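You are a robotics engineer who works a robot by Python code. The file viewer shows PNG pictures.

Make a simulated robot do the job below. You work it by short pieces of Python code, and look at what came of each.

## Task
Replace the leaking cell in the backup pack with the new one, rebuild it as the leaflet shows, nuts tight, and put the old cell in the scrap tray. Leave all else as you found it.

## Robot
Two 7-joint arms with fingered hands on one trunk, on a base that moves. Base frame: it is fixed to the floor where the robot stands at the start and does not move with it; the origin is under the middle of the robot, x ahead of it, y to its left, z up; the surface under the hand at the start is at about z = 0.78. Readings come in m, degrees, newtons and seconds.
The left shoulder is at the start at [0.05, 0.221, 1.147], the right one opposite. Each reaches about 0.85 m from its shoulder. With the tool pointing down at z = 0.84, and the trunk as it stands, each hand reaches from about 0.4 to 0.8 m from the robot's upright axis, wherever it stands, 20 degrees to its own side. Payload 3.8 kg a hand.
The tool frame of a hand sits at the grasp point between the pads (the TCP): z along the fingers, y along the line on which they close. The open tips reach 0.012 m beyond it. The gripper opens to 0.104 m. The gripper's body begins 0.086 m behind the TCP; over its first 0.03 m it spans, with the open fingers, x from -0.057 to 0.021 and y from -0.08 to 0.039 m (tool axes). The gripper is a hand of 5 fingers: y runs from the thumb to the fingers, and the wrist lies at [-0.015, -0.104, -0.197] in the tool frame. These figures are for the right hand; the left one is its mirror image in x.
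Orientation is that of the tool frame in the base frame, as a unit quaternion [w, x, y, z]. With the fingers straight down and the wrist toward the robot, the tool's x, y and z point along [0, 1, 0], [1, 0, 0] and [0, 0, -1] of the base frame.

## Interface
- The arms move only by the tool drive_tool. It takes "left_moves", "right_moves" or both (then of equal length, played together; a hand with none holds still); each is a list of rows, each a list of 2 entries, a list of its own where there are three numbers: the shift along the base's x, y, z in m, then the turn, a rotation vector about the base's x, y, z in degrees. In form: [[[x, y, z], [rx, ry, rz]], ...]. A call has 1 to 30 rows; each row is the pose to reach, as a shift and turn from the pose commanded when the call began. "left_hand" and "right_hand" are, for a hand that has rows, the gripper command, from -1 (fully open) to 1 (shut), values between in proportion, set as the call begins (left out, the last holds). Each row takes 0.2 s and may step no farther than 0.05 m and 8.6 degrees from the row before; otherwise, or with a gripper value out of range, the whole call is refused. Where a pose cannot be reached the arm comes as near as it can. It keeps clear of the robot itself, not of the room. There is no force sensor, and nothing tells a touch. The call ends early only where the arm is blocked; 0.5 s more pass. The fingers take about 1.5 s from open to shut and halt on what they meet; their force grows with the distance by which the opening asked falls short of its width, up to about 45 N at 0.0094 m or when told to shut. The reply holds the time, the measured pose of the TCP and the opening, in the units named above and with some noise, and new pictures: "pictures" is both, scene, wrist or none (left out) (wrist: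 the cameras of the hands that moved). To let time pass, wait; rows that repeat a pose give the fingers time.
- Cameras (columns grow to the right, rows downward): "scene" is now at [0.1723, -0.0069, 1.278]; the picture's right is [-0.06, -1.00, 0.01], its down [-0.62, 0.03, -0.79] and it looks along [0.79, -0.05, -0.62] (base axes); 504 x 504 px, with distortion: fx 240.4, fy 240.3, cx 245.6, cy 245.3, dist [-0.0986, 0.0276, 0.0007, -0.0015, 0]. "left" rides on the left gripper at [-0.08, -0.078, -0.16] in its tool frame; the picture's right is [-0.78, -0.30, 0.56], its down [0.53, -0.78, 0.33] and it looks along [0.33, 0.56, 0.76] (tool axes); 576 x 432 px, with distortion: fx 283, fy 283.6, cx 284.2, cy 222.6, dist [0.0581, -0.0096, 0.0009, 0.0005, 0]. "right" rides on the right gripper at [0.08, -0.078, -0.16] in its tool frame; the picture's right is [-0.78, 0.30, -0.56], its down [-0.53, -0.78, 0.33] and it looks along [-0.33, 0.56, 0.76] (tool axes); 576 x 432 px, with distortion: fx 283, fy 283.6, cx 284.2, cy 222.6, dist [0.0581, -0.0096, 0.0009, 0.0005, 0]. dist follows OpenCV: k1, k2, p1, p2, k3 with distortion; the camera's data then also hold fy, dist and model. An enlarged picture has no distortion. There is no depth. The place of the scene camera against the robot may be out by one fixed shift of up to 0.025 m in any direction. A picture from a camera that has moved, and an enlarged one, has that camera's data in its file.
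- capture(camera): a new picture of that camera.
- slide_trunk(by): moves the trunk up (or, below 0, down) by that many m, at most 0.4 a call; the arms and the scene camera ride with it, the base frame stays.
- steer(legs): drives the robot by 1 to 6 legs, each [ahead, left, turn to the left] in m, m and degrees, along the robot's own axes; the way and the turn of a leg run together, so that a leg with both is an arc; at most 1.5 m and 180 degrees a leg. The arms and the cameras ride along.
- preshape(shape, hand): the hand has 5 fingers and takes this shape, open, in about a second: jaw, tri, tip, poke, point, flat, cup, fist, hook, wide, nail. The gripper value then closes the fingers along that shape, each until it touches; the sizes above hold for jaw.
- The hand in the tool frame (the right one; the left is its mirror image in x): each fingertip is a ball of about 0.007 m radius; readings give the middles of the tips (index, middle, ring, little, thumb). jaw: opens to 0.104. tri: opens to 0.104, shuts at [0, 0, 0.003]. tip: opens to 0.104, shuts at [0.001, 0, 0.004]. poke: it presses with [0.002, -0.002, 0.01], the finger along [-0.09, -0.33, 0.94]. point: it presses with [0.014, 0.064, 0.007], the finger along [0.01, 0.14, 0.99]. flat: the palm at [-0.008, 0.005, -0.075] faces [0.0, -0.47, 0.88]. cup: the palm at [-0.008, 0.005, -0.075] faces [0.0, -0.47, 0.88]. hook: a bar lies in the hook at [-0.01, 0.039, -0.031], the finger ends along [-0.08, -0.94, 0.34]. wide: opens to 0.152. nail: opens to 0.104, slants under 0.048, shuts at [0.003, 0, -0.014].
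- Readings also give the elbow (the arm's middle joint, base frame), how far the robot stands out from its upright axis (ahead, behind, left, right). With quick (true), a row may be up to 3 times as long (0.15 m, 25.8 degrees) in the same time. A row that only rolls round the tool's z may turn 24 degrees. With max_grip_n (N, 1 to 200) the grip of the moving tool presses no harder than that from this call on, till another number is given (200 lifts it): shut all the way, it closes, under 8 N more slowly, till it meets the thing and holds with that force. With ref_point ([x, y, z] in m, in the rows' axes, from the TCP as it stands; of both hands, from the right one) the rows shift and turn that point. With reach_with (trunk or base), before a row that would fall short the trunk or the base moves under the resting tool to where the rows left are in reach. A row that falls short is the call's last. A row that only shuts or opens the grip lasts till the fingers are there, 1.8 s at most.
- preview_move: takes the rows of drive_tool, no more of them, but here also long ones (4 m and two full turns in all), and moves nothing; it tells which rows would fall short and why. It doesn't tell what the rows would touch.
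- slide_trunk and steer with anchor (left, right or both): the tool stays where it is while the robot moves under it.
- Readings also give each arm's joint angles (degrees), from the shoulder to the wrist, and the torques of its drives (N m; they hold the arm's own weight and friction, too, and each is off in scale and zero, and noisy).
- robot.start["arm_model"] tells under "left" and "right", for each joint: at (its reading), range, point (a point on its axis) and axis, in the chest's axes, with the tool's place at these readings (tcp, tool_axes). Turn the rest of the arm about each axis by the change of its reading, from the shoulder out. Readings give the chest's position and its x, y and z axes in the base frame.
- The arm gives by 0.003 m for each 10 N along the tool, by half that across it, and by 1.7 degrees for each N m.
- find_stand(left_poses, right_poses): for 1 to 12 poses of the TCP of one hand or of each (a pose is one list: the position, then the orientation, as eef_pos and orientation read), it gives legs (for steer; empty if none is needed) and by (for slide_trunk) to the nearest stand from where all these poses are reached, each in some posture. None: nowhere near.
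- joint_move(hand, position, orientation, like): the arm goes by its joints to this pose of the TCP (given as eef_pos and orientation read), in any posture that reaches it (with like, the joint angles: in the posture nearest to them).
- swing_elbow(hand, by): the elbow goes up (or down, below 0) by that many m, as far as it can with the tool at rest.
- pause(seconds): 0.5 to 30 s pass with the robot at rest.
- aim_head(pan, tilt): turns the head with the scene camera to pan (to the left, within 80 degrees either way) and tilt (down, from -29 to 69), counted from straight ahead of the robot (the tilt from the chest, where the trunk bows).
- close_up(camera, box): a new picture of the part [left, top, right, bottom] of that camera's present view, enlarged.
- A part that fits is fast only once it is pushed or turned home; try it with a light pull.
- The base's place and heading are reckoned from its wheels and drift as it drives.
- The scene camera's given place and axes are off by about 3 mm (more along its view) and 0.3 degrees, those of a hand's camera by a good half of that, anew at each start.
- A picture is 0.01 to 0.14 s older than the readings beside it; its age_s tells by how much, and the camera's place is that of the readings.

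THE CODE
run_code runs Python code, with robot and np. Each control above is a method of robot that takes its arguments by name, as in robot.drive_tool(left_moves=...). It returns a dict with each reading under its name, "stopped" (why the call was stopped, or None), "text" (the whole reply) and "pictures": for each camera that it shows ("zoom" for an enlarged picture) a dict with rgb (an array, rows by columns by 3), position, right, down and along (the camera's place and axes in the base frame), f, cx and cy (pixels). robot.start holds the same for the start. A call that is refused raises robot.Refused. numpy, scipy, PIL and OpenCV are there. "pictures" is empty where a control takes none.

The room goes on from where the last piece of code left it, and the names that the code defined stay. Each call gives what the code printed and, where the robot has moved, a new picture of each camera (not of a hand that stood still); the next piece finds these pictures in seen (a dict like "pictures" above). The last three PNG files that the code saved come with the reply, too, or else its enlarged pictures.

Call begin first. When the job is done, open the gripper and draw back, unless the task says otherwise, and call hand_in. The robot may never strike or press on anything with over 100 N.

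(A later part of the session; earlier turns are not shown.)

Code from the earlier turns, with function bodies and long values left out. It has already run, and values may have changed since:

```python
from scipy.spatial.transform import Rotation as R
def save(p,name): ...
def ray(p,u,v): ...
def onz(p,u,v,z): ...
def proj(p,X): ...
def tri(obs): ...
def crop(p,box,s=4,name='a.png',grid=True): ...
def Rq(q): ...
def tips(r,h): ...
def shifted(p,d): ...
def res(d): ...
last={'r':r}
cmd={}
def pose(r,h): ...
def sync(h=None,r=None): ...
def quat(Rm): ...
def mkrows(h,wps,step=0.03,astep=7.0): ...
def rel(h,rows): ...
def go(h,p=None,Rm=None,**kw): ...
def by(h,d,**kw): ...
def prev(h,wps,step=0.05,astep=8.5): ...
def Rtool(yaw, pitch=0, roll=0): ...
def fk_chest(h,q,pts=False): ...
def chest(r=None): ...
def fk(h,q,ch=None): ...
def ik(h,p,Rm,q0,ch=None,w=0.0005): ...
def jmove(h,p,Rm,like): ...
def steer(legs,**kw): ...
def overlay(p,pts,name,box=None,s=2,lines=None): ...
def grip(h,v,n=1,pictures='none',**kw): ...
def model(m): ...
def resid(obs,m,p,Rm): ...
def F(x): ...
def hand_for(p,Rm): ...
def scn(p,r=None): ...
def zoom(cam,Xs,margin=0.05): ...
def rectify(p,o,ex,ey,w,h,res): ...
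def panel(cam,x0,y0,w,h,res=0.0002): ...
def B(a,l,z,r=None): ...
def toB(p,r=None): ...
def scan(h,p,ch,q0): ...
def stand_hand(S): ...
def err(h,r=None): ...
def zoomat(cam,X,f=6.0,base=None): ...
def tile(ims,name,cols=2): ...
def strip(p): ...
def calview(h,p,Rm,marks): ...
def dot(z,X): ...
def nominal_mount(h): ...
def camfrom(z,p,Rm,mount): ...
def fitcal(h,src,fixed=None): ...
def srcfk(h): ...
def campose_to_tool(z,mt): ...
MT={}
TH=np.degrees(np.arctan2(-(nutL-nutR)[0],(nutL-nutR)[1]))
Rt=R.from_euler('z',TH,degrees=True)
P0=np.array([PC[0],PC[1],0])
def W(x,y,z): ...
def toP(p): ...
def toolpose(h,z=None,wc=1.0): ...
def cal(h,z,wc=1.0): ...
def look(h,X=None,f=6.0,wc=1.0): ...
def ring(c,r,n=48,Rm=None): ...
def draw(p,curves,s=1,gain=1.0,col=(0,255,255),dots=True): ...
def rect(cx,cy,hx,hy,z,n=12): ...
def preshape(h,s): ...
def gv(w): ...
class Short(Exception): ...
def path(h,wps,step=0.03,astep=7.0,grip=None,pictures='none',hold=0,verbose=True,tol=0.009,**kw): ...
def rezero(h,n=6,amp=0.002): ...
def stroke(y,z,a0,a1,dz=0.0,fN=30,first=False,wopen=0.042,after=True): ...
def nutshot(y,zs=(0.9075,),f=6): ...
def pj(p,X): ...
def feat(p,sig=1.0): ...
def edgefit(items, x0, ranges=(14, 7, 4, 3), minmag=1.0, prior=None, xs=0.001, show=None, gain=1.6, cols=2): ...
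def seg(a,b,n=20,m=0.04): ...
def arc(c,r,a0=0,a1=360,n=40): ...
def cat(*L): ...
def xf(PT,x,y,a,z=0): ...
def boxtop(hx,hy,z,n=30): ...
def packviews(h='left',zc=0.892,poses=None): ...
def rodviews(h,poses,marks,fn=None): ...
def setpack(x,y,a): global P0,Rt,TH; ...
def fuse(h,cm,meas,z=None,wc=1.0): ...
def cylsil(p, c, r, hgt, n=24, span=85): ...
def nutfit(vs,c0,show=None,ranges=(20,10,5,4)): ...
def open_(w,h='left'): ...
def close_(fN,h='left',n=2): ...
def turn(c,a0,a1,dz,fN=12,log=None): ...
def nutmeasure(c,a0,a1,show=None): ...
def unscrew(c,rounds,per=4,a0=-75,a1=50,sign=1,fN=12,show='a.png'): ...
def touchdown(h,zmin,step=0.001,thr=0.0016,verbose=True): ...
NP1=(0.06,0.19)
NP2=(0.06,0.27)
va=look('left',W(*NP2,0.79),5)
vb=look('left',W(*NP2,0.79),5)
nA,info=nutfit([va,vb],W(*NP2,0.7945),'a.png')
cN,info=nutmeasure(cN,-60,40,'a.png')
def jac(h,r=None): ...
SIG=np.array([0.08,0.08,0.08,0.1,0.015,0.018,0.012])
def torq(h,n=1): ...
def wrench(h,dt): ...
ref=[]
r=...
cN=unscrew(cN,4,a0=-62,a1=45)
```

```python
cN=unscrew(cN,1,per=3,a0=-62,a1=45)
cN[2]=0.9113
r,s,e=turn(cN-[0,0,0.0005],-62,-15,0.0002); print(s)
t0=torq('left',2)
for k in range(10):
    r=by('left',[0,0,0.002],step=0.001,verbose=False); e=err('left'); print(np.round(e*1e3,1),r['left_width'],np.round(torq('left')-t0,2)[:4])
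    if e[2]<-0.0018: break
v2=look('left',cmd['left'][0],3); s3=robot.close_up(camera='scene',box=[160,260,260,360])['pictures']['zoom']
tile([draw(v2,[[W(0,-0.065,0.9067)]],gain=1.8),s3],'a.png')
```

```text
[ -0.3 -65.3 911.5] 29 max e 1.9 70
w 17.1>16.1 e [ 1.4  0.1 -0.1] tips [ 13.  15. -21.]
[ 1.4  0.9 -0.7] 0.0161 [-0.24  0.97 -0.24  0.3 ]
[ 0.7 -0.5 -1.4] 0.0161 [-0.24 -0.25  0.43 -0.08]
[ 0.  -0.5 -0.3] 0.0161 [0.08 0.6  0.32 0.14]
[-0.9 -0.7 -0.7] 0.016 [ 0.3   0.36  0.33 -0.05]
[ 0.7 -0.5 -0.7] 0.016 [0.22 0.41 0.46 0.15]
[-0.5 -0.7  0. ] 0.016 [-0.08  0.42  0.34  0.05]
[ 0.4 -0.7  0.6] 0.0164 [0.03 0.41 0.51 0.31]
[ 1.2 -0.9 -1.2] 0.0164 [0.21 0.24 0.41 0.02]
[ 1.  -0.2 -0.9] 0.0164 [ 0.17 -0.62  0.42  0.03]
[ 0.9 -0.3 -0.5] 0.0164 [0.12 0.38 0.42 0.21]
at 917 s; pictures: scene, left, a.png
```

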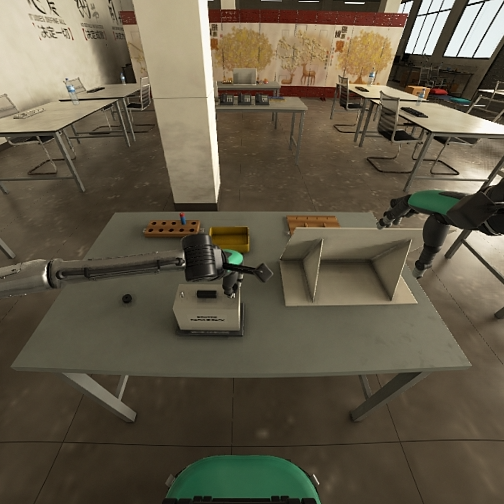

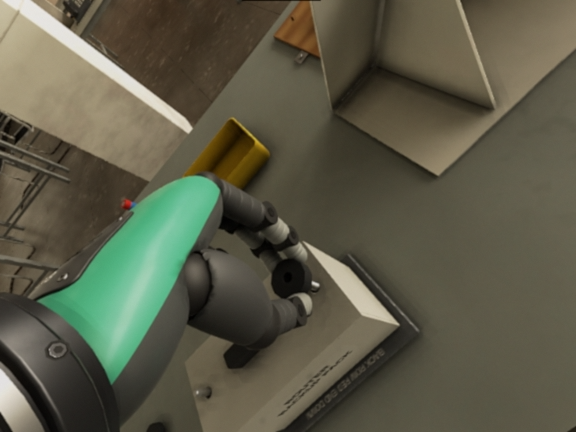

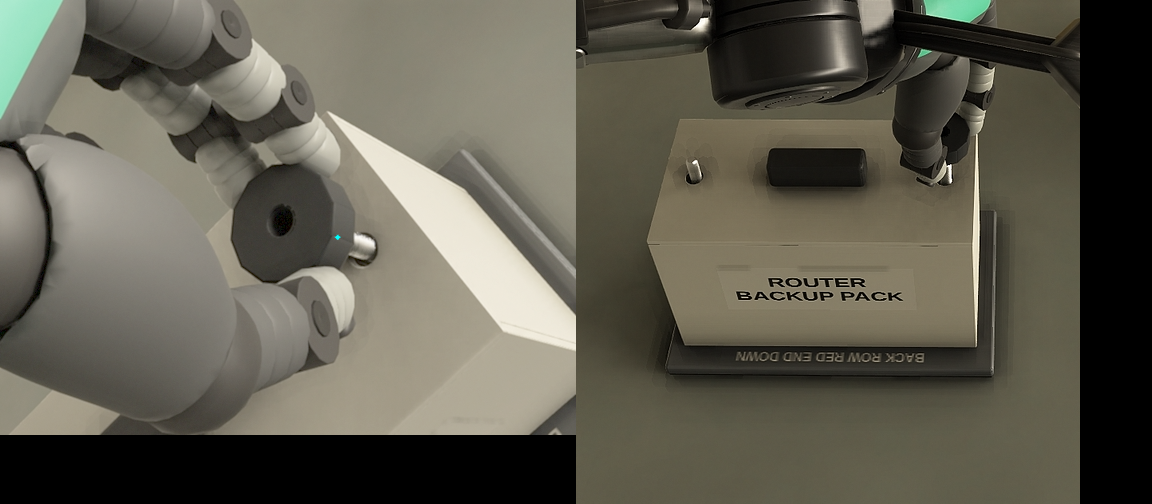

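```python
r=path('left',[(W(0,-0.065,0.96),None),(W(0.06,0.19,0.96),Rtool(TH)),(W(*NP1,0.805),None)],step=0.02)
r=go('left',W(*NP1,0.7925),step=0.002); open_(0.044)
r=by('left',[0,0,0.03],step=0.01); va=look('left',W(*NP1,0.79),5)
r=go('left',None,Rtool(TH-50)); vb=look('left',W(*NP1,0.79),5)
nB,info=nutfit([va,vb],W(*NP1,0.7945)); print('nut B',toP(nB),info)
r=path('left',[(W(*NP1,0.96),Rtool(TH-20)),(W(0,0.1,0.97),None)])
def elbow(h,zt):
    dz=zt-last['r'][h+'_elbow'][2]
    if dz<-0.02:
        r=robot.swing_elbow(hand=h,by=float(dz)); last['r']=r; print('elbow',r[h+'_joint angles'],r[h+'_elbow'],np.round(err(h)*1e3,1))
elbow('left',1.14)
ims=[];cv_=[]
for p_,R_ in [(W(0.0,0.06,0.96),Rtool(TH-55)),(W(0.0,0.04,0.96),Rtool(TH+5))]:
    go('left',p_,R_,verbose=False,hold=1); ims+=[look('left',W(0,0.065,0.9),6),look('left',W(0,0,0.9),3.5)]; cv_.append(look('left',W(0,0,0.892),1.6))
rods=[ring(W(0,y,z),r_,24) for y in (0.065,-0.065) for z,r_ in ((0.9067,0.002),(0.892,0.0035))]
tile([draw(z,rods+[rect(0,0,0.007,0.025,0.91),rect(0,0,0.007,0.025,0.892)],gain=1.6) for z in ims],'a.png')
x,info=edgefit([(v,lambda x:xf(boxtop(0.0385,0.0811,0.892),x[0],x[1],x[2]),0) for v in cv_],[P0[0],P0[1],np.radians(TH)],xs=[1e-3,1e-3,1e-2],ranges=(7,4,3,2)); print(x,np.degrees(x[2]),info,P0,TH)
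```

```text
left at P [0.0604 0.1898 0.8038] err mm [ 0.3 -0.2 -1.2] deg [-0.2 -0.1  0.2] w 0.0163
left at P [0.0607 0.1911 0.7926] err mm [0.8 1.1 0.1] deg [-0.3 -0.1  0.3] w 0.0163
left at P [0.0605 0.191  0.8214] err mm [ 0.6  1.  -1.1] deg [-0.2 -0.1  0.3] w 0.0463
left at P [0.061  0.1889 0.8225] err mm [ 0.8 -1.1  0. ] deg [-0.5  0.2  0.1] w 0.0463
nut B [0.0595 0.192  0.7941] {'n': 56, 'inl': 23, 'rms': 0.7195125037672869}
left at P [0.001  0.0994 0.9703] err mm [ 1.  -0.7  0.3] deg [-0.2 -0.5  0.3] w 0.0463
elbow [40.8, 55.3, -48.0, 111.8, 47.8, -62.6, 27.8] [0.2589, 0.3811, 1.1396] [ 0.4 -1.2 -1. ]
[ 0.565  -0.0123 -0.1101] -6.309292799261941 {'n': 106, 'inl': 98, 'rms': 0.45238479197628645} [ 0.5652 -0.013   0.    ] -6.1
at 936 s; pictures: scene, left, a.png
```

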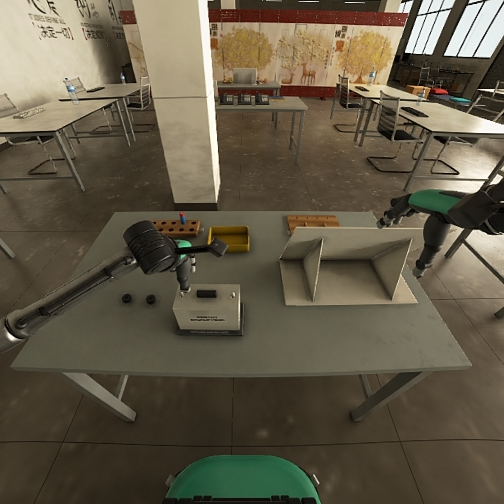

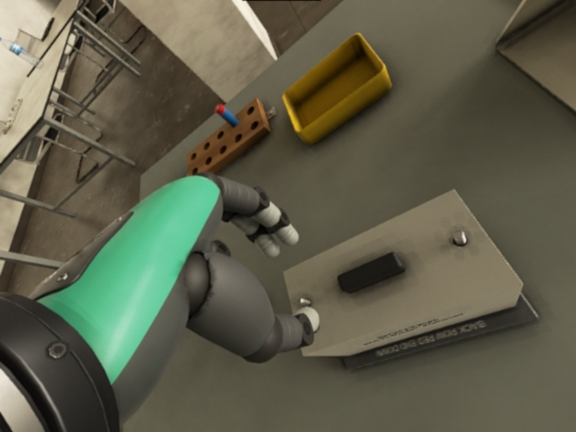

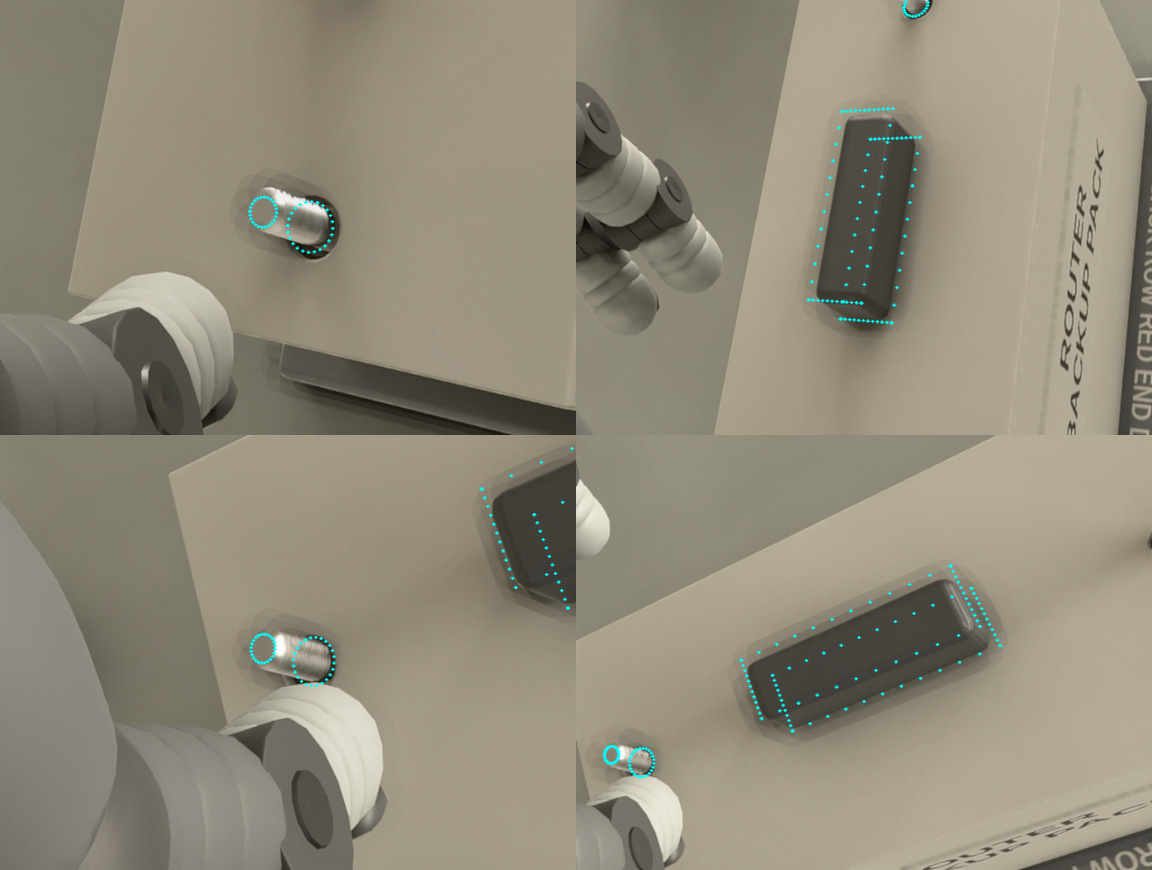

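```python
setpack(0.565,-0.0128,-6.15)
open_(0.034)
r=path('left',[(W(0,0,0.93),Rtool(TH)),(W(0,0,0.905),None)],step=0.01)
r=close_(18); print(r['left_width'],r['left_fingertips'],np.round(err('left')*1e3,1)); t0=torq('left',2)
for k in range(4):
    r=by('left',[0,0,0.004],step=0.001,verbose=False); e=err('left'); print(np.round(e*1e3,1),r['left_width'],np.round(torq('left')-t0,2))
    if e[2]<-0.0025: break
s3=robot.close_up(camera='scene',box=[150,240,270,360])['pictures']['zoom']; v=look('left',W(0,0,0.9),1.5)
tile([v,s3],'a.png')
```

```text
left at P [ 0.0018 -0.0024  0.9048] err mm [ 1.5 -2.6 -0.2] deg [-0.3 -0.2  0.4] w 0.0349
0.0195 [[-0.009, 0.0157, 0.0041], [0.0088, 0.0123, 0.0044], [0.025, -0.0066, -0.0552], [0.0362, -0.0077, -0.0614], [-0.0009, -0.0178, 0.0025]] [ 1.2 -2.5 -0.1]
[ 1.1  0.3 -0.8] 0.0091 [ 2.13 -0.42  0.99  0.48 -0.26  0.09  0.01]
[ 1.1 -0.8 -1.6] 0.0095 [ 1.74 -0.72  0.97  0.66 -0.22  0.12  0.05]
[ 1.1 -0.2 -0.9] 0.009 [ 2.33 -0.68  0.97  0.29 -0.15  0.13  0.01]
[ 0.  -0.5 -1.3] 0.0079 [ 2.35 -0.41  1.03  0.91 -0.12  0.08 -0.04]
at 946 s; pictures: scene, left, a.png
```

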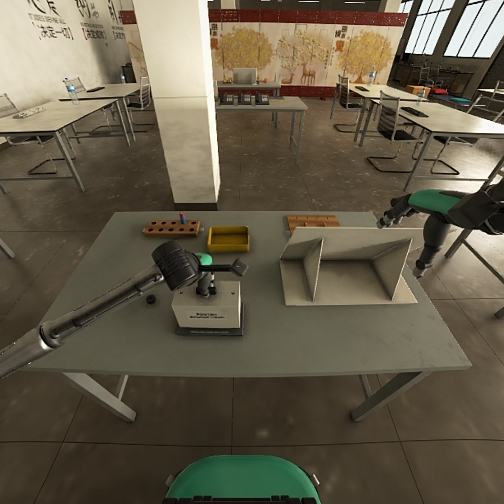

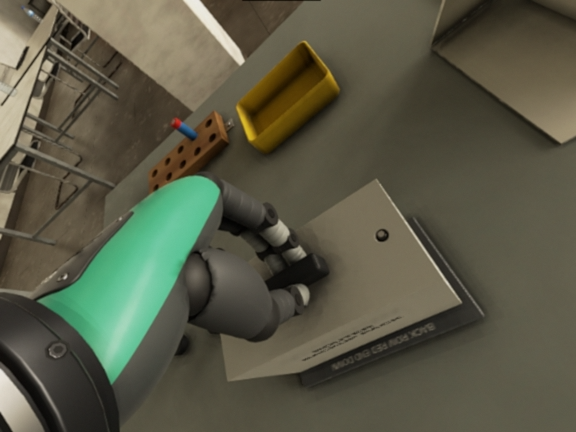

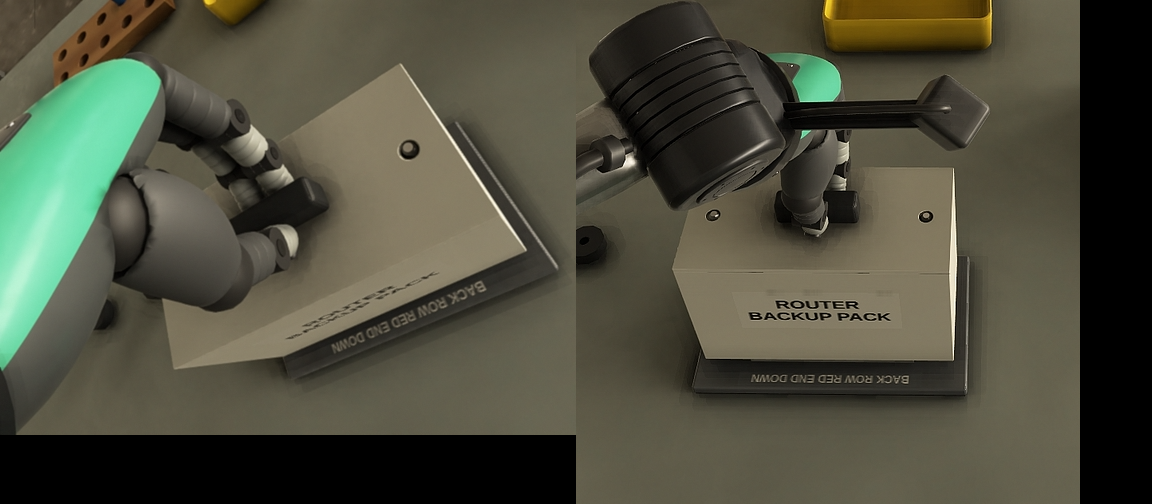

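```python
def close_(fN,h='left',n=2):
    w=None
    for i in range(8):
        r=robot.drive_tool(**{h+'_moves':[[[0,0,0],[0,0,0]]]*n,h+'_hand':1.0},max_grip_n=fN); last['r']=r
        if w is not None and abs(r[h+'_width']-w)<0.0008: break
        w=r[h+'_width']
    return r
ims=[]
for z_ in (0.96,1.0,1.05):
    r=go('left',np.r_[cmd['left'][0][:2],z_],step=0.004); print(np.round(torq('left')-t0,2))
    ims.append(robot.close_up(camera='scene',box=[140,220,280,360])['pictures']['zoom'])
v=look('left',W(0,0,1.03),1.2); ims.append(v)
tile(ims,'a.png')
```

```text
left at P [ 0.0004 -0.0001  0.9599] err mm [ 0.4 -0.1 -0.1] deg [-0.3 -0.2  0.4] w 0.0093
[ 2.45 -0.94  1.39  0.37 -0.21  0.11 -0.02]
left at P [-0.      0.0001  0.9996] err mm [ 0.   0.1 -0.4] deg [-0.3 -0.2  0.4] w 0.0089
[ 2.81 -0.56  1.14 -0.21 -0.17  0.12 -0.02]
left at P [ 0.0015 -0.0006  1.0503] err mm [ 1.4 -0.8  0.3] deg [-0.3 -0.2  0.4] w 0.0084
[ 2.98 -1.1   1.29 -0.76 -0.13  0.13 -0.02]
at 954 s; pictures: scene, left, a.png
```

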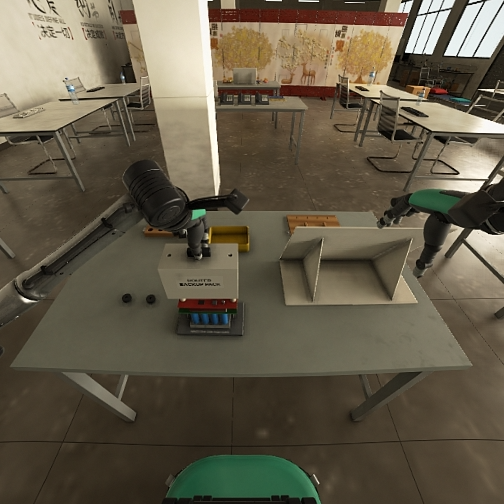

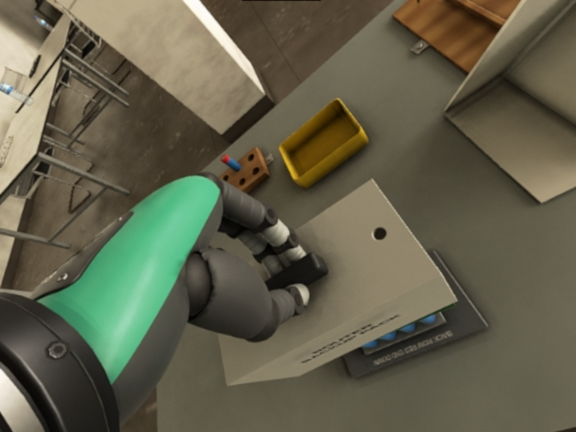

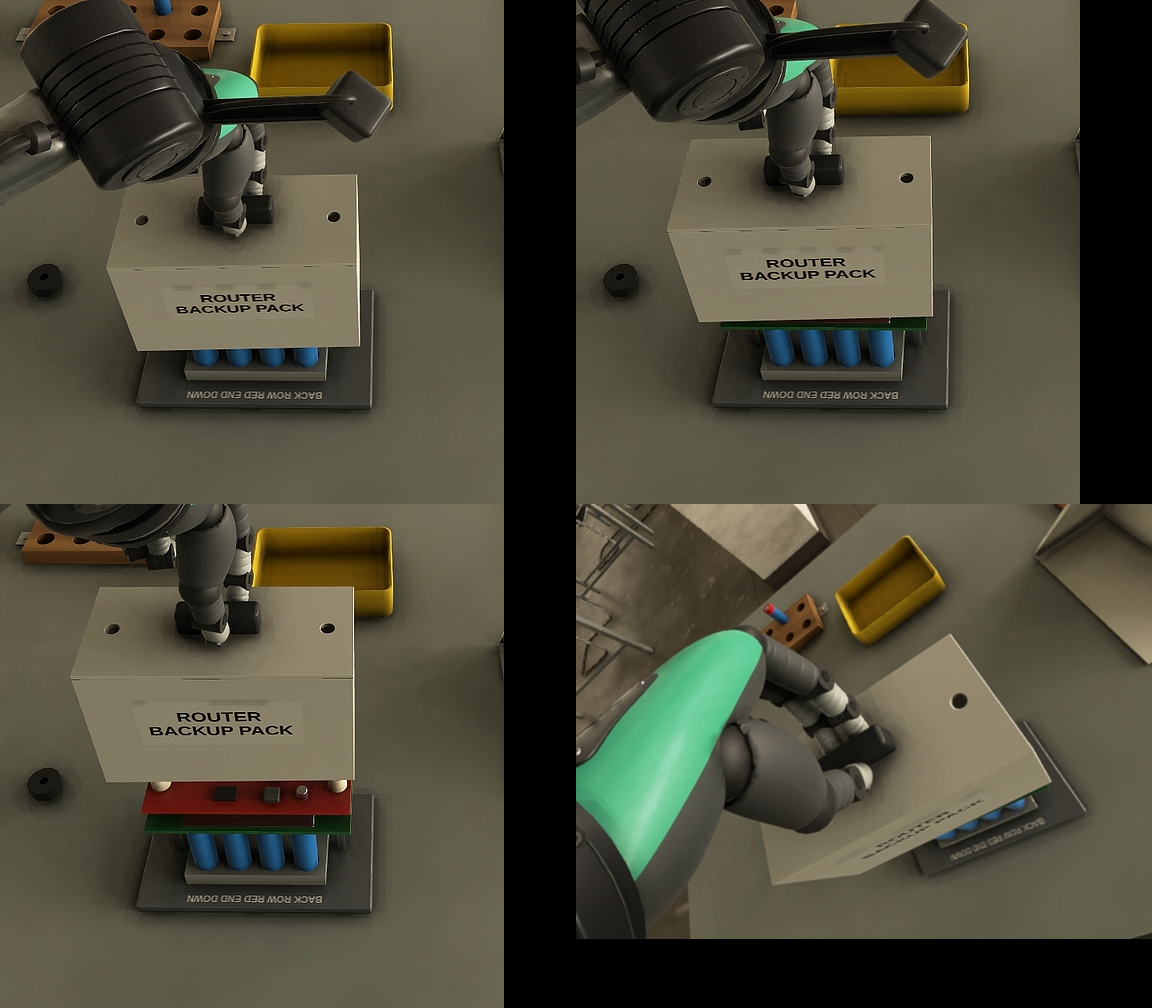

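```python
CP=(0.0,0.42); CY=70
wp=[(W(0,0.15,1.05),None),(W(*CP,1.0),Rtool(TH+CY)),(W(*CP,0.91),None)]
print(prev('left',wp))
r=path('left',wp,step=0.012,astep=3); print(r['left_joint angles'])
r=go('left',W(*CP,0.901),step=0.002)
r=touchdown('left',0.893,thr=0.001)
```

```text
every row is in reach
left fingertips at the last pose, as now bent (base frame): [[0.623, 0.41, 0.906], [0.607, 0.418, 0.907], [0.586, 0.412, 0.975], [0.574, 0.415, 0.98], [0.604, 0.392, 0.907]]
left at P [0.0015 0.42   0.9091] err mm [ 1.5 -0.2 -0.9] deg [0.  0.1 0.3] w 0.0073
[30.4, 57.7, -33.1, 85.0, 25.2, -83.2, 85.6]
left at P [0.0006 0.4209 0.9002] err mm [ 0.7  0.8 -0.8] deg [-0.  -0.1  0. ] w 0.0081
touch [(np.float64(900.0), np.float64(-0.2), 12.86), (np.float64(899.0), np.float64(-0.2), 13.19), (np.float64(898.0), np.float64(-1.1), 13.02), (np.float64(897.0), np.float64(-0.9), 12.45), (np.float64(896.0), np.float64(-0.1), 12.98), (np.float64(895.0), np.float64(0.8), 12.56), (np.float64(894.0), np.float64(0.9), 11.04), (np.float64(893.0), np.float64(1.8), 10.88)]
at 969 s; pictures: scene, left
```

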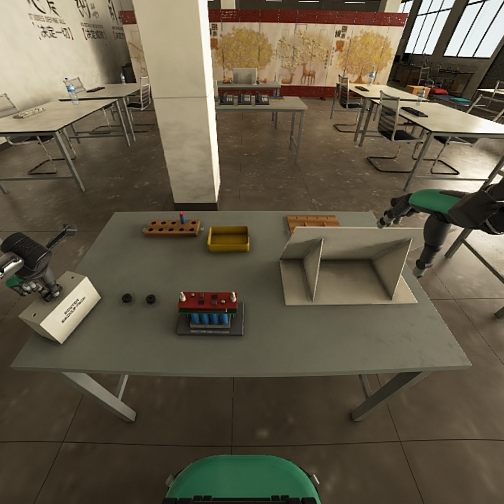

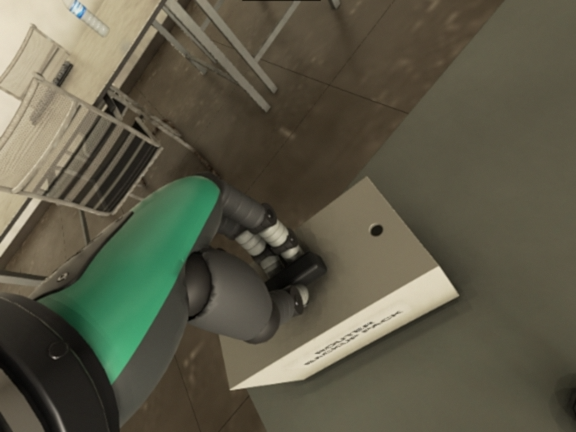

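```python
r=by('left',[0,0,0.0015],verbose=False); open_(0.036)
cover_pose=(cmd['left'][0].copy(),cmd['left'][1])
r=path('left',[(W(*CP,0.97),None),(W(0,0.2,0.98),Rtool(TH-20)),(W(0.02,0.11,0.95),Rtool(TH-55))],step=0.02)
elbow('left',1.14)
V=[look('left',W(0,0,0.86),1.7)]
go('left',W(0.0,0.07,0.96),Rtool(TH+10),hold=1); V.append(look('left',W(0,0,0.86),1.7))
s3=robot.close_up(camera='scene',box=[170,270,254,354])['pictures']['zoom']
tile([draw(v,[],gain=1.4) for v in V]+[draw(s3,[],gain=1.4)],'a.png')
```

```text
left at P [0.0199 0.1098 0.9498] err mm [-0.2 -0.2 -0.2] deg [-0.1  0.1  0.1] w 0.035
left at P [0.0019 0.068  0.9595] err mm [ 1.7 -2.2 -0.5] deg [-0.5 -0.5  0.3] w 0.035
at 979 s; pictures: scene, left, a.png
```

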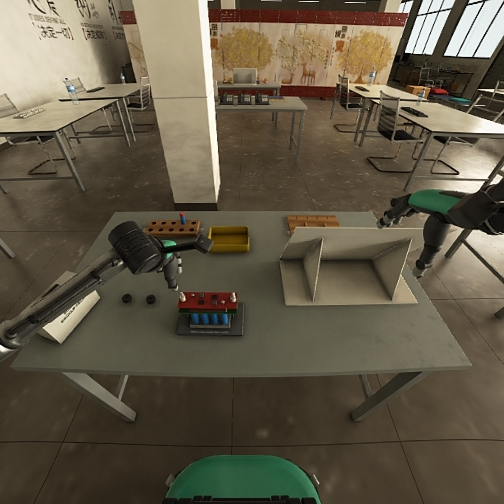

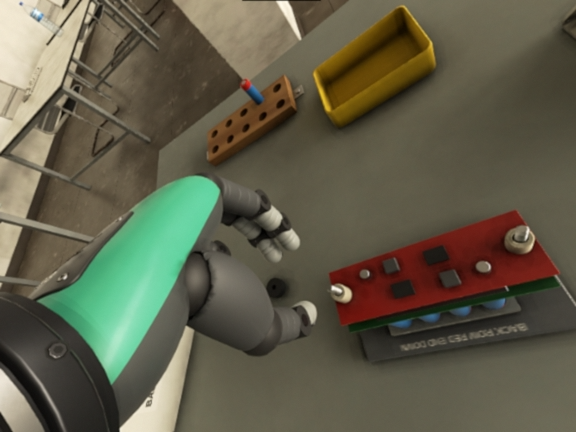

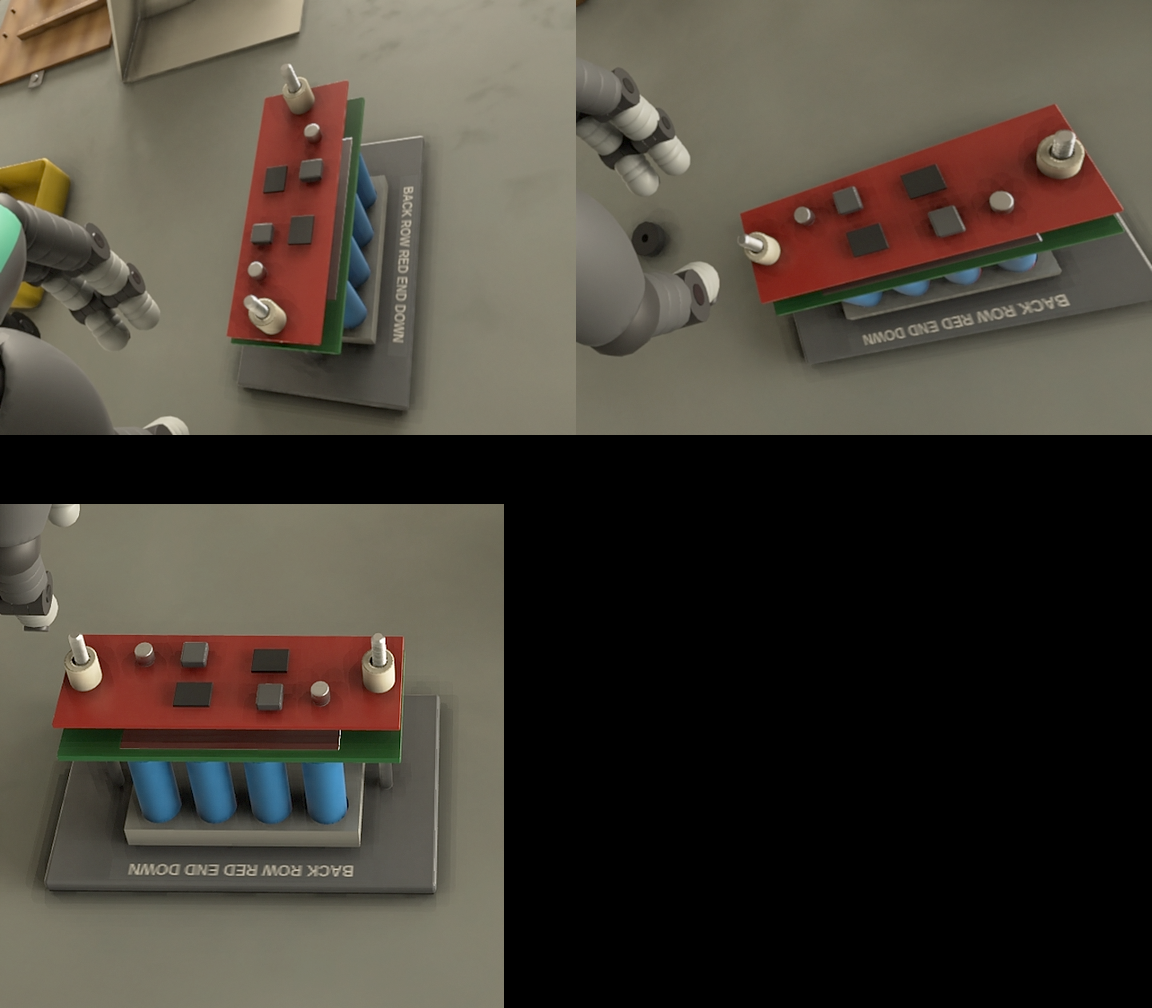

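```python
r=go('left',W(0.0,0.18,0.98),Rtool(TH-10))
r=preshape('right','fist')
RMON=(W(-0.06,-0.21,0.885),Rtool(TH+62,35))
wp=[(W(-0.08,-0.26,1.03),Rtool(TH+45,25)),RMON]
print(prev('right',wp))
q,e,ea,P=ik('right',RMON[0],RMON[1],np.array(last['r']['right_joint angles'])); print(q,e,toP(P[3]),toP(P[5]),toP(RMON[0]+RMON[1].apply(MT['right'][0])))
print(last['r']['right_joint angles'])
```

```text
left at P [0.0008 0.1803 0.9818] err mm [0.8 0.2 1.8] deg [-0.3 -0.4  0.2] w 0.035
every row is in reach
right fingertips at the last pose, as now bent (base frame): [[0.459, -0.242, 0.926], [0.471, -0.251, 0.924], [0.48, -0.265, 0.929], [0.488, -0.272, 0.931], [0.469, -0.199, 0.913]]
[ 30.1421  61.4173 -63.9278  99.2505 -21.06    22.6511  69.6335] 1.058364381313834e-05 [-0.3837 -0.5555  1.1365] [-0.14   -0.3925  0.9866] [-0.2064 -0.3119  0.9707]
[108.7, 92.9, -99.8, 135.5, 66.8, -57.0, 39.8]
at 982 s; pictures: scene, right, left
```

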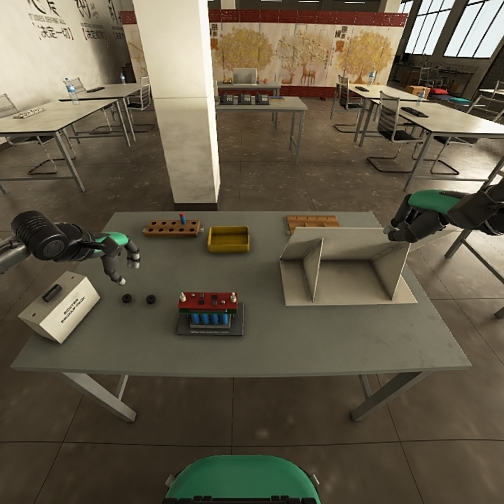

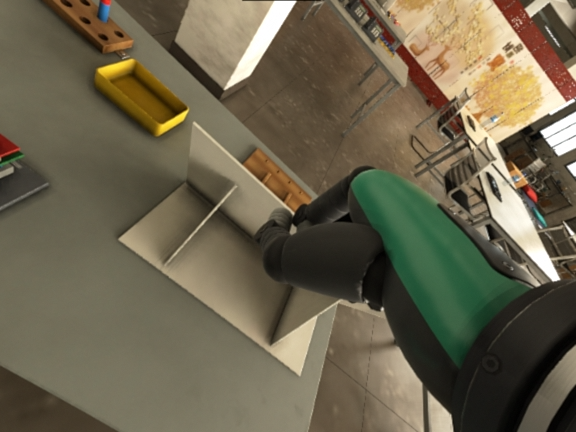

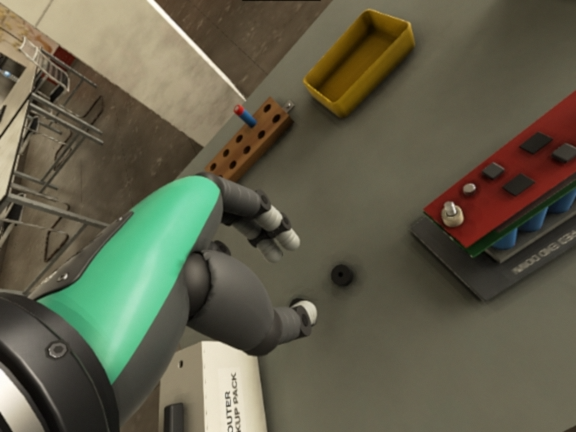

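```python
r=path('right',wp,step=0.02,astep=4); print(r['right_joint angles'],toP(r['right_elbow']))
rezero('right')
m1=look('right',W(0,0,0.85),2.6); m2=look('right',W(0,-0.065,0.88),6); m3=look('right',W(0,0.065,0.88),6); m0=look('right')
tile([draw(v,[],gain=1.4) for v in (m0,m1,m2,m3)],'a.png')
```

```text
right at P [-0.06   -0.2097  0.8852] err mm [0.1 0.3 0.2] deg [-0.   0.2  0.3] w 0.0002
[19.7, 58.1, -49.7, 99.2, 141.4, -26.1, -97.1] [-0.4016 -0.5473  1.1166]
rezero right [ 0.6  -1.15 -0.05] [-0.08  0.2   0.3 ] sd [0.7  0.37 0.51]
at 990 s; pictures: scene, right, a.png
```

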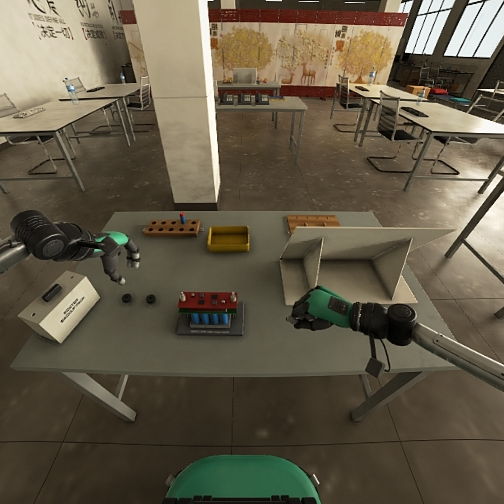

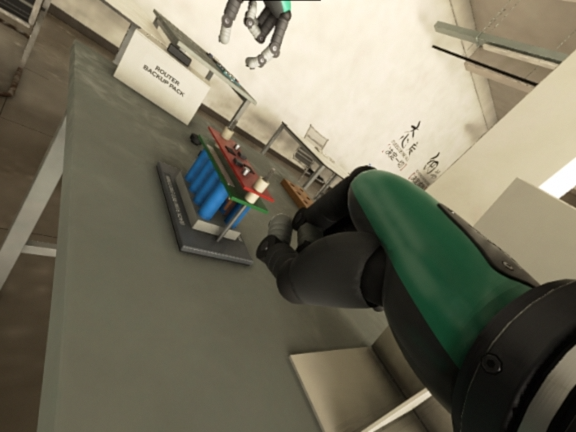

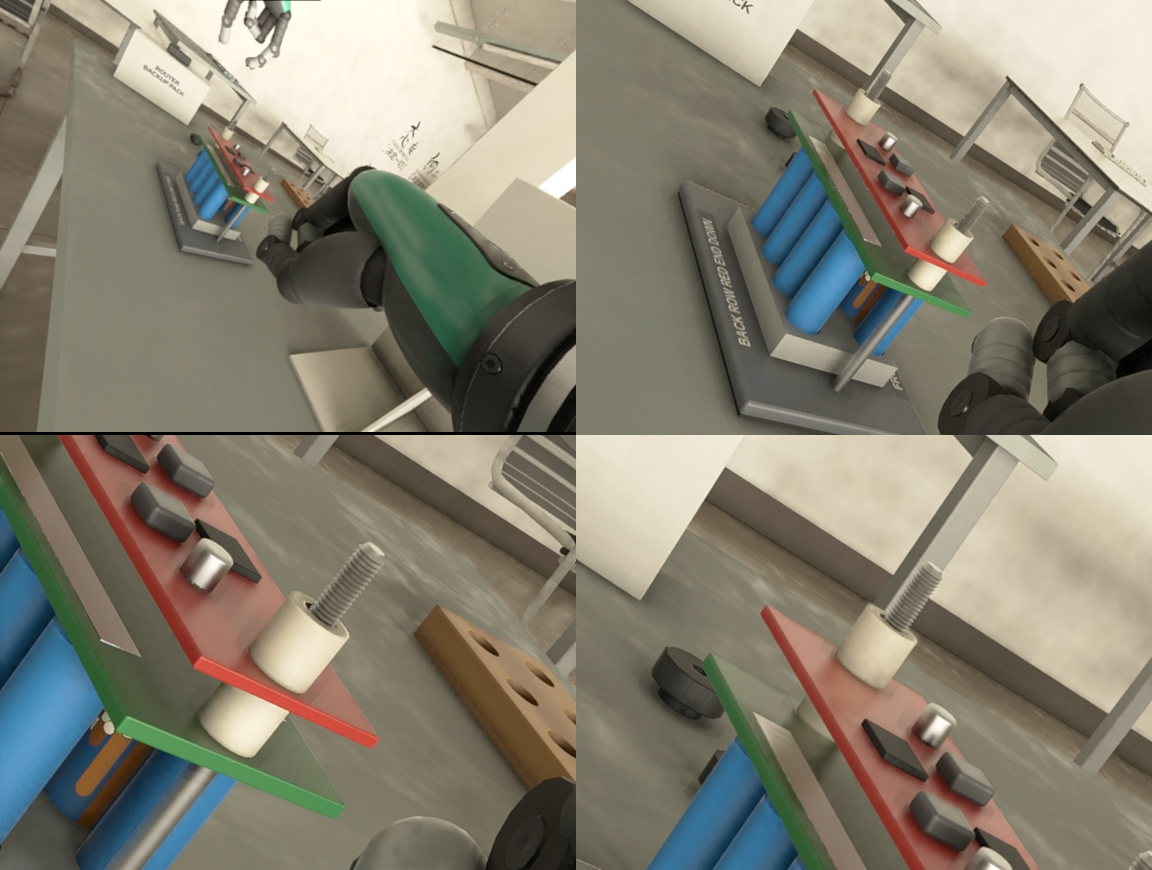

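```python
def T(*o):
    X,e=tri(o); return np.round(toP(X)*1e3,1),np.round(np.array(e)*1e3,2)
print('red x-y-',T((m2,197,221),(V[0],348,82),(V[1],1122-576,210)))
print('red x+y-',T((m2,379,300),(V[0],265,98),(V[1],1057-576,104)))
print('red x-y+',T((m3,765-576,605-435),(V[0],321,346),(V[1],762-576,302)))
print('red x+y+',T((V[0],228,336),(V[1],741-576,213)))
print('green x-y-',T((m2,126,281),(V[0],364,99)))
print('green x-y+',T((m3,709-576,653-435),(V[0],341,353),(V[1],777-576,313)))
print('rodR',T((m2,372,114),(V[0],286,66),(V[1],1066-576,137)))
print('rodL',T((m3,932-576,568-435),(V[0],248,299),(V[1],741-576,240)))
def onx(p,u,v,ax,val):
    o,d_=ray(p,u,v); o=toP(o); d_=Rt.inv().apply(d_); return np.round((o+d_*(val-o[ax])/d_[ax])*1e3,1)
for nm,uv in dict(redtop=(197,221),redbot=(192,233),grtop=(126,281),grbot=(117,297),grfar=(346,368)).items(): print(nm,onx(m2,*uv,1,-0.075))
cs_=[ring(W(0,y,z),0.007,32) for y in (0.065,-0.065) for z in (0.889,0.875,0.873,0.859)]
tile([draw(v,cs_,gain=1.4) for v in (m2,m3)],'a.png')
```

```text
red x-y- (array([-23.5, -74.3, 874.1]), array([0.63, 0.55, 0.09]))
red x+y- (array([ 23.7, -75. , 875.3]), array([0.78, 0.54, 0.48]))
red x-y+ (array([-23.2,  75.3, 874.1]), array([1.28, 1.54, 0.34]))
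red x+y+ (array([ 24.1,  74.9, 873.8]), array([0.49, 0.49]))
green x-y- (array([-28.3, -74.2, 857.4]), array([0.93, 0.93]))
green x-y+ (array([-28.2,  74.8, 857.7]), array([1.02, 1.68, 0.7 ]))
rodR (array([ -0. , -66. , 905.8]), array([0.48, 0.39, 0.42]))
rodL (array([  1.1,  64.4, 905.9]), array([0.64, 0.58, 0.94]))
redtop [-23.4 -75.  874.6]
redbot [-22.6 -75.  872.1]
grtop [-27.8 -75.  858. ]
grbot [-27.3 -75.  854.3]
grfar [ 29.6 -75.  858.9]
at 990 s; pictures: a.png
```

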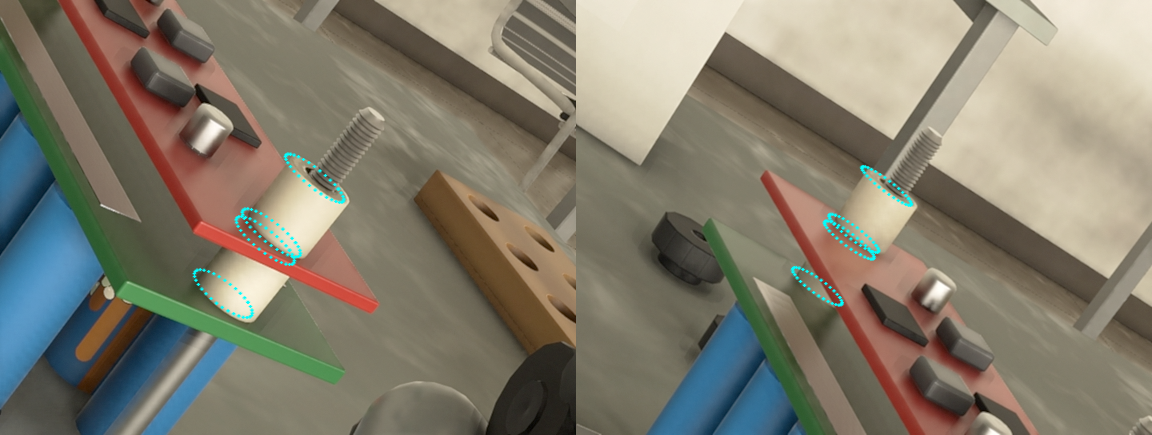

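```python
setpack(0.5653,-0.0131,-6.2)
SY=-15
open_(0.030)
r=path('left',[(W(0,0.065,0.93),Rtool(TH+SY))],step=0.02); rezero('left',4)
r=go('left',W(0,0.065,0.8875),step=0.005)
a1=look('left',W(0,0.065,0.885),5); b1=look('right',W(0,0.065,0.89),6)
r=close_(6); print(r['left_width'],r['left_fingertips'],np.round(err('left')*1e3,1))
a2=look('left',W(0,0.065,0.885),5); b2=look('right',W(0,0.065,0.89),6)
tile([draw(v,cs_[:2],gain=1.3) for v in (a1,b1,a2,b2)],'a.png')
```

```text
left at P [0.0014 0.0652 0.9293] err mm [ 1.4  0.1 -0.7] deg [-0.1 -0.1  0.1] w 0.0305
rezero left [ 1.33 -0.22 -0.  ] [-0.1 -0.1  0.1] sd [1.02 0.44 0.58]
left at P [-0.0003  0.0657  0.8865] err mm [-0.2  0.7 -1. ] deg [ 0.1 -0.1  0. ] w 0.0306
0.0052 [[-0.0085, 0.0099, 0.0046], [0.009, 0.0085, 0.0041], [0.0251, -0.0068, -0.0629], [0.0363, -0.0064, -0.0682], [-0.0003, -0.0105, 0.0034]] [ 0.3 -0.3 -0.4]
at 1000 s; pictures: scene, left, a.png
```

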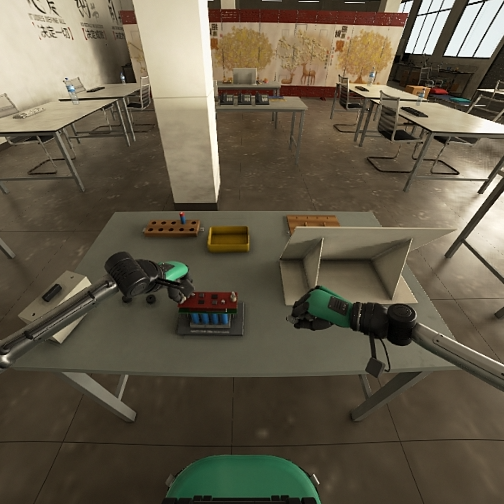

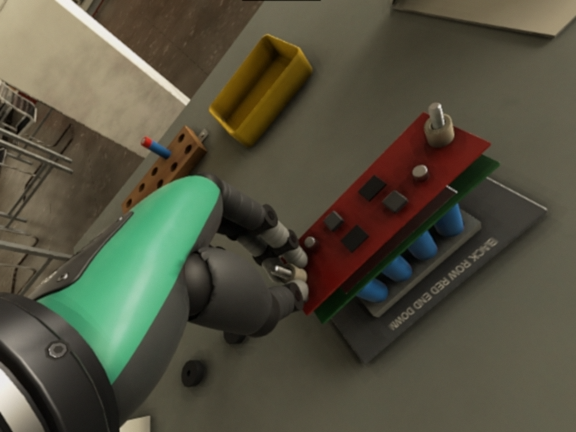

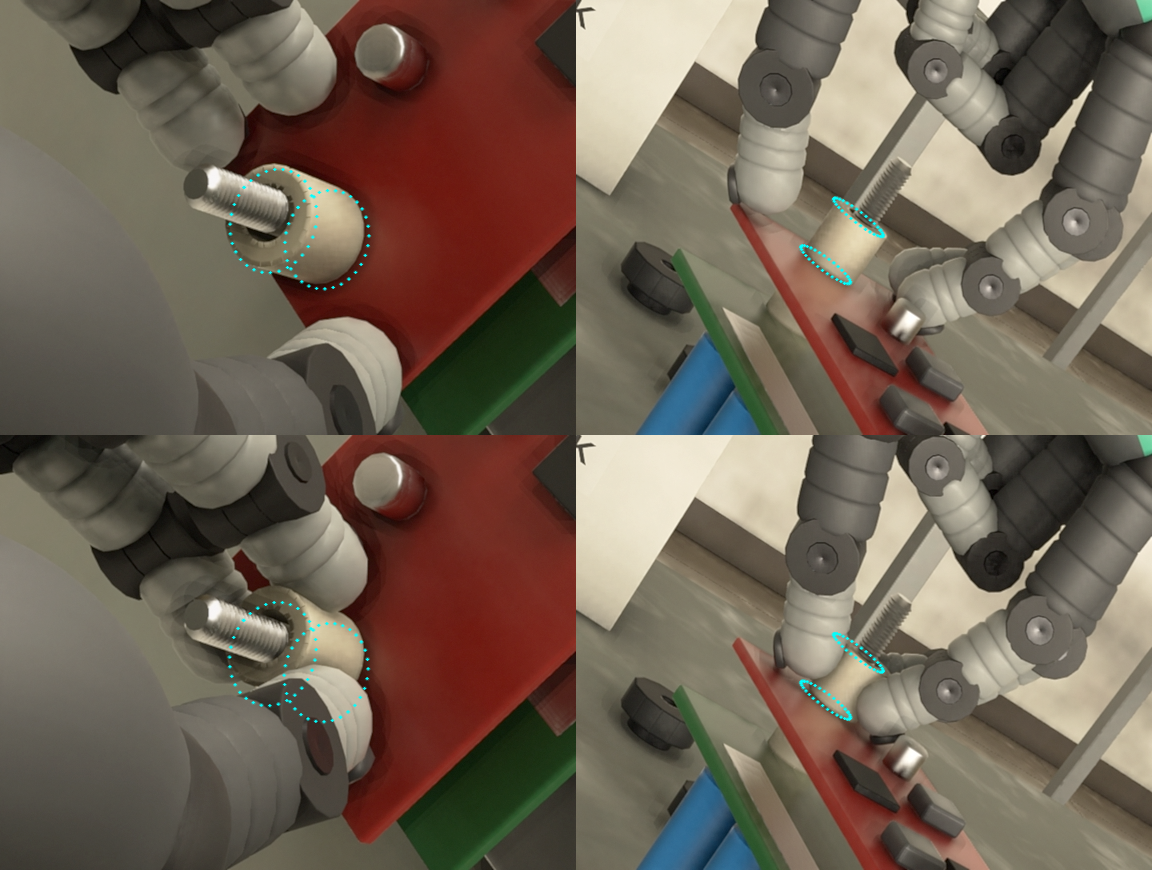

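```python
r=path('left',[(W(-0.0008,0.0652,0.8885),None),(W(-0.0008,0.0652,0.93),None)],step=0.003); print(r['left_width'])
a2=look('left',cmd['left'][0],5); b2=look('right',cmd['left'][0],6)
c=cmd['left'][0]
tile([draw(v,[ring(c+[0,0,0.001],0.007),ring(c-[0,0,0.013],0.007),[W(0,0.065,0.9065)]],gain=1.3) for v in (a2,b2)],'a.png')
```

```text
left at P [-0.0007  0.0651  0.9295] err mm [ 0.1 -0.1 -0.5] deg [0.1 0.1 0.2] w 0.0054
0.0054
at 1003 s; pictures: scene, left, a.png
```

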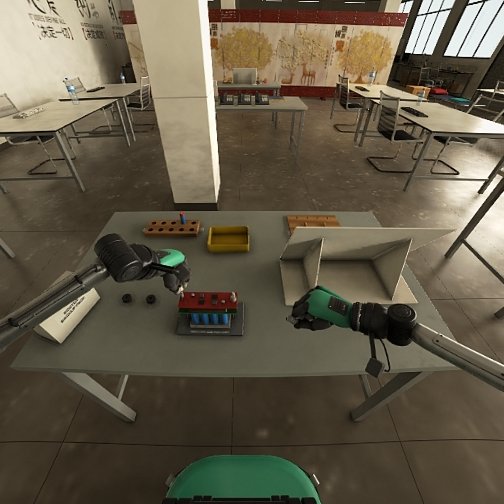

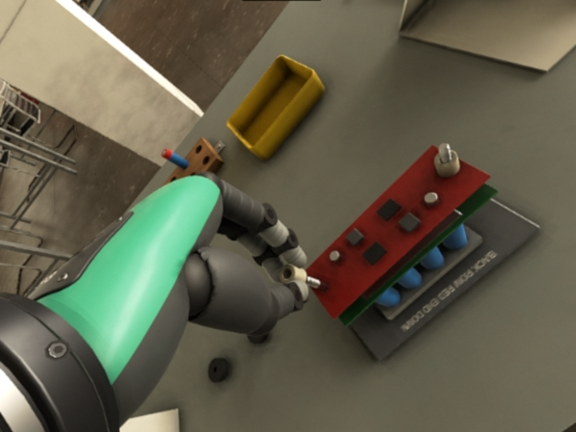

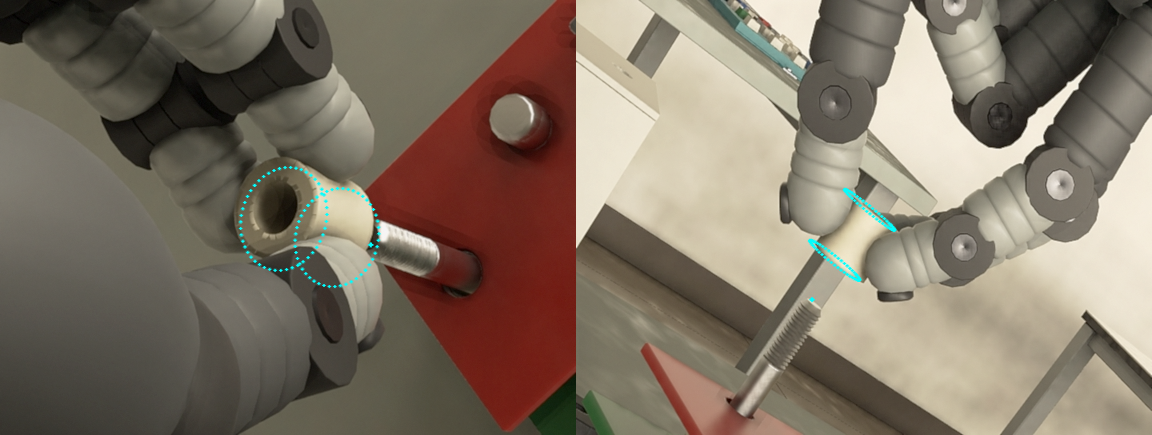

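```python
SP=[(-0.03,0.275),(-0.03,0.235),(-0.03,0.195),(-0.03,0.155)]
def spfit(vs,c0,show=None,ranges=(16,8,4,3)):
    return edgefit([(v,(lambda x,v=v:cylsil(v,x[:3],0.007,0.014,n=20)),1) for v in vs],c0,ranges=ranges,show=show,minmag=2.0,gain=1.4)
spos={}
def park_spacer(k):
    x,y=SP[k]
    p=toP(cmd['left'][0])
    path('left',[(W(p[0],p[1],0.935),None),(W(x,y,0.935),None),(W(x,y,0.80),None)],step=0.02,verbose=False)
    go('left',W(x,y,0.7918),step=0.002); open_(0.028)
    by('left',[0,0,0.025],step=0.008,verbose=False); va=look('left',W(x,y,0.787),6)
    go('left',W(x+0.01,y+0.015,0.825),Rtool(TH-70),verbose=False); vb=look('left',W(x,y,0.787),6)
    c,info=spfit([va,vb],W(x+0.001,y,0.793),'a.png'); spos[k]=c; print('spacer',k,np.round(toP(c)*1e3,1),info)
    go('left',W(x,y,0.94),Rtool(TH+SY),verbose=False)
park_spacer(0)
```

```text
left at P [-0.0312  0.2763  0.7934] err mm [-1.1  1.5  1.6] deg [-0.2  0.1  0.1] w 0.0051
spacer 0 [-29.2 274.1 794.9] {'n': 61, 'inl': 49, 'rms': 0.6385097640118896}
at 1016 s; pictures: scene, left, a.png
```

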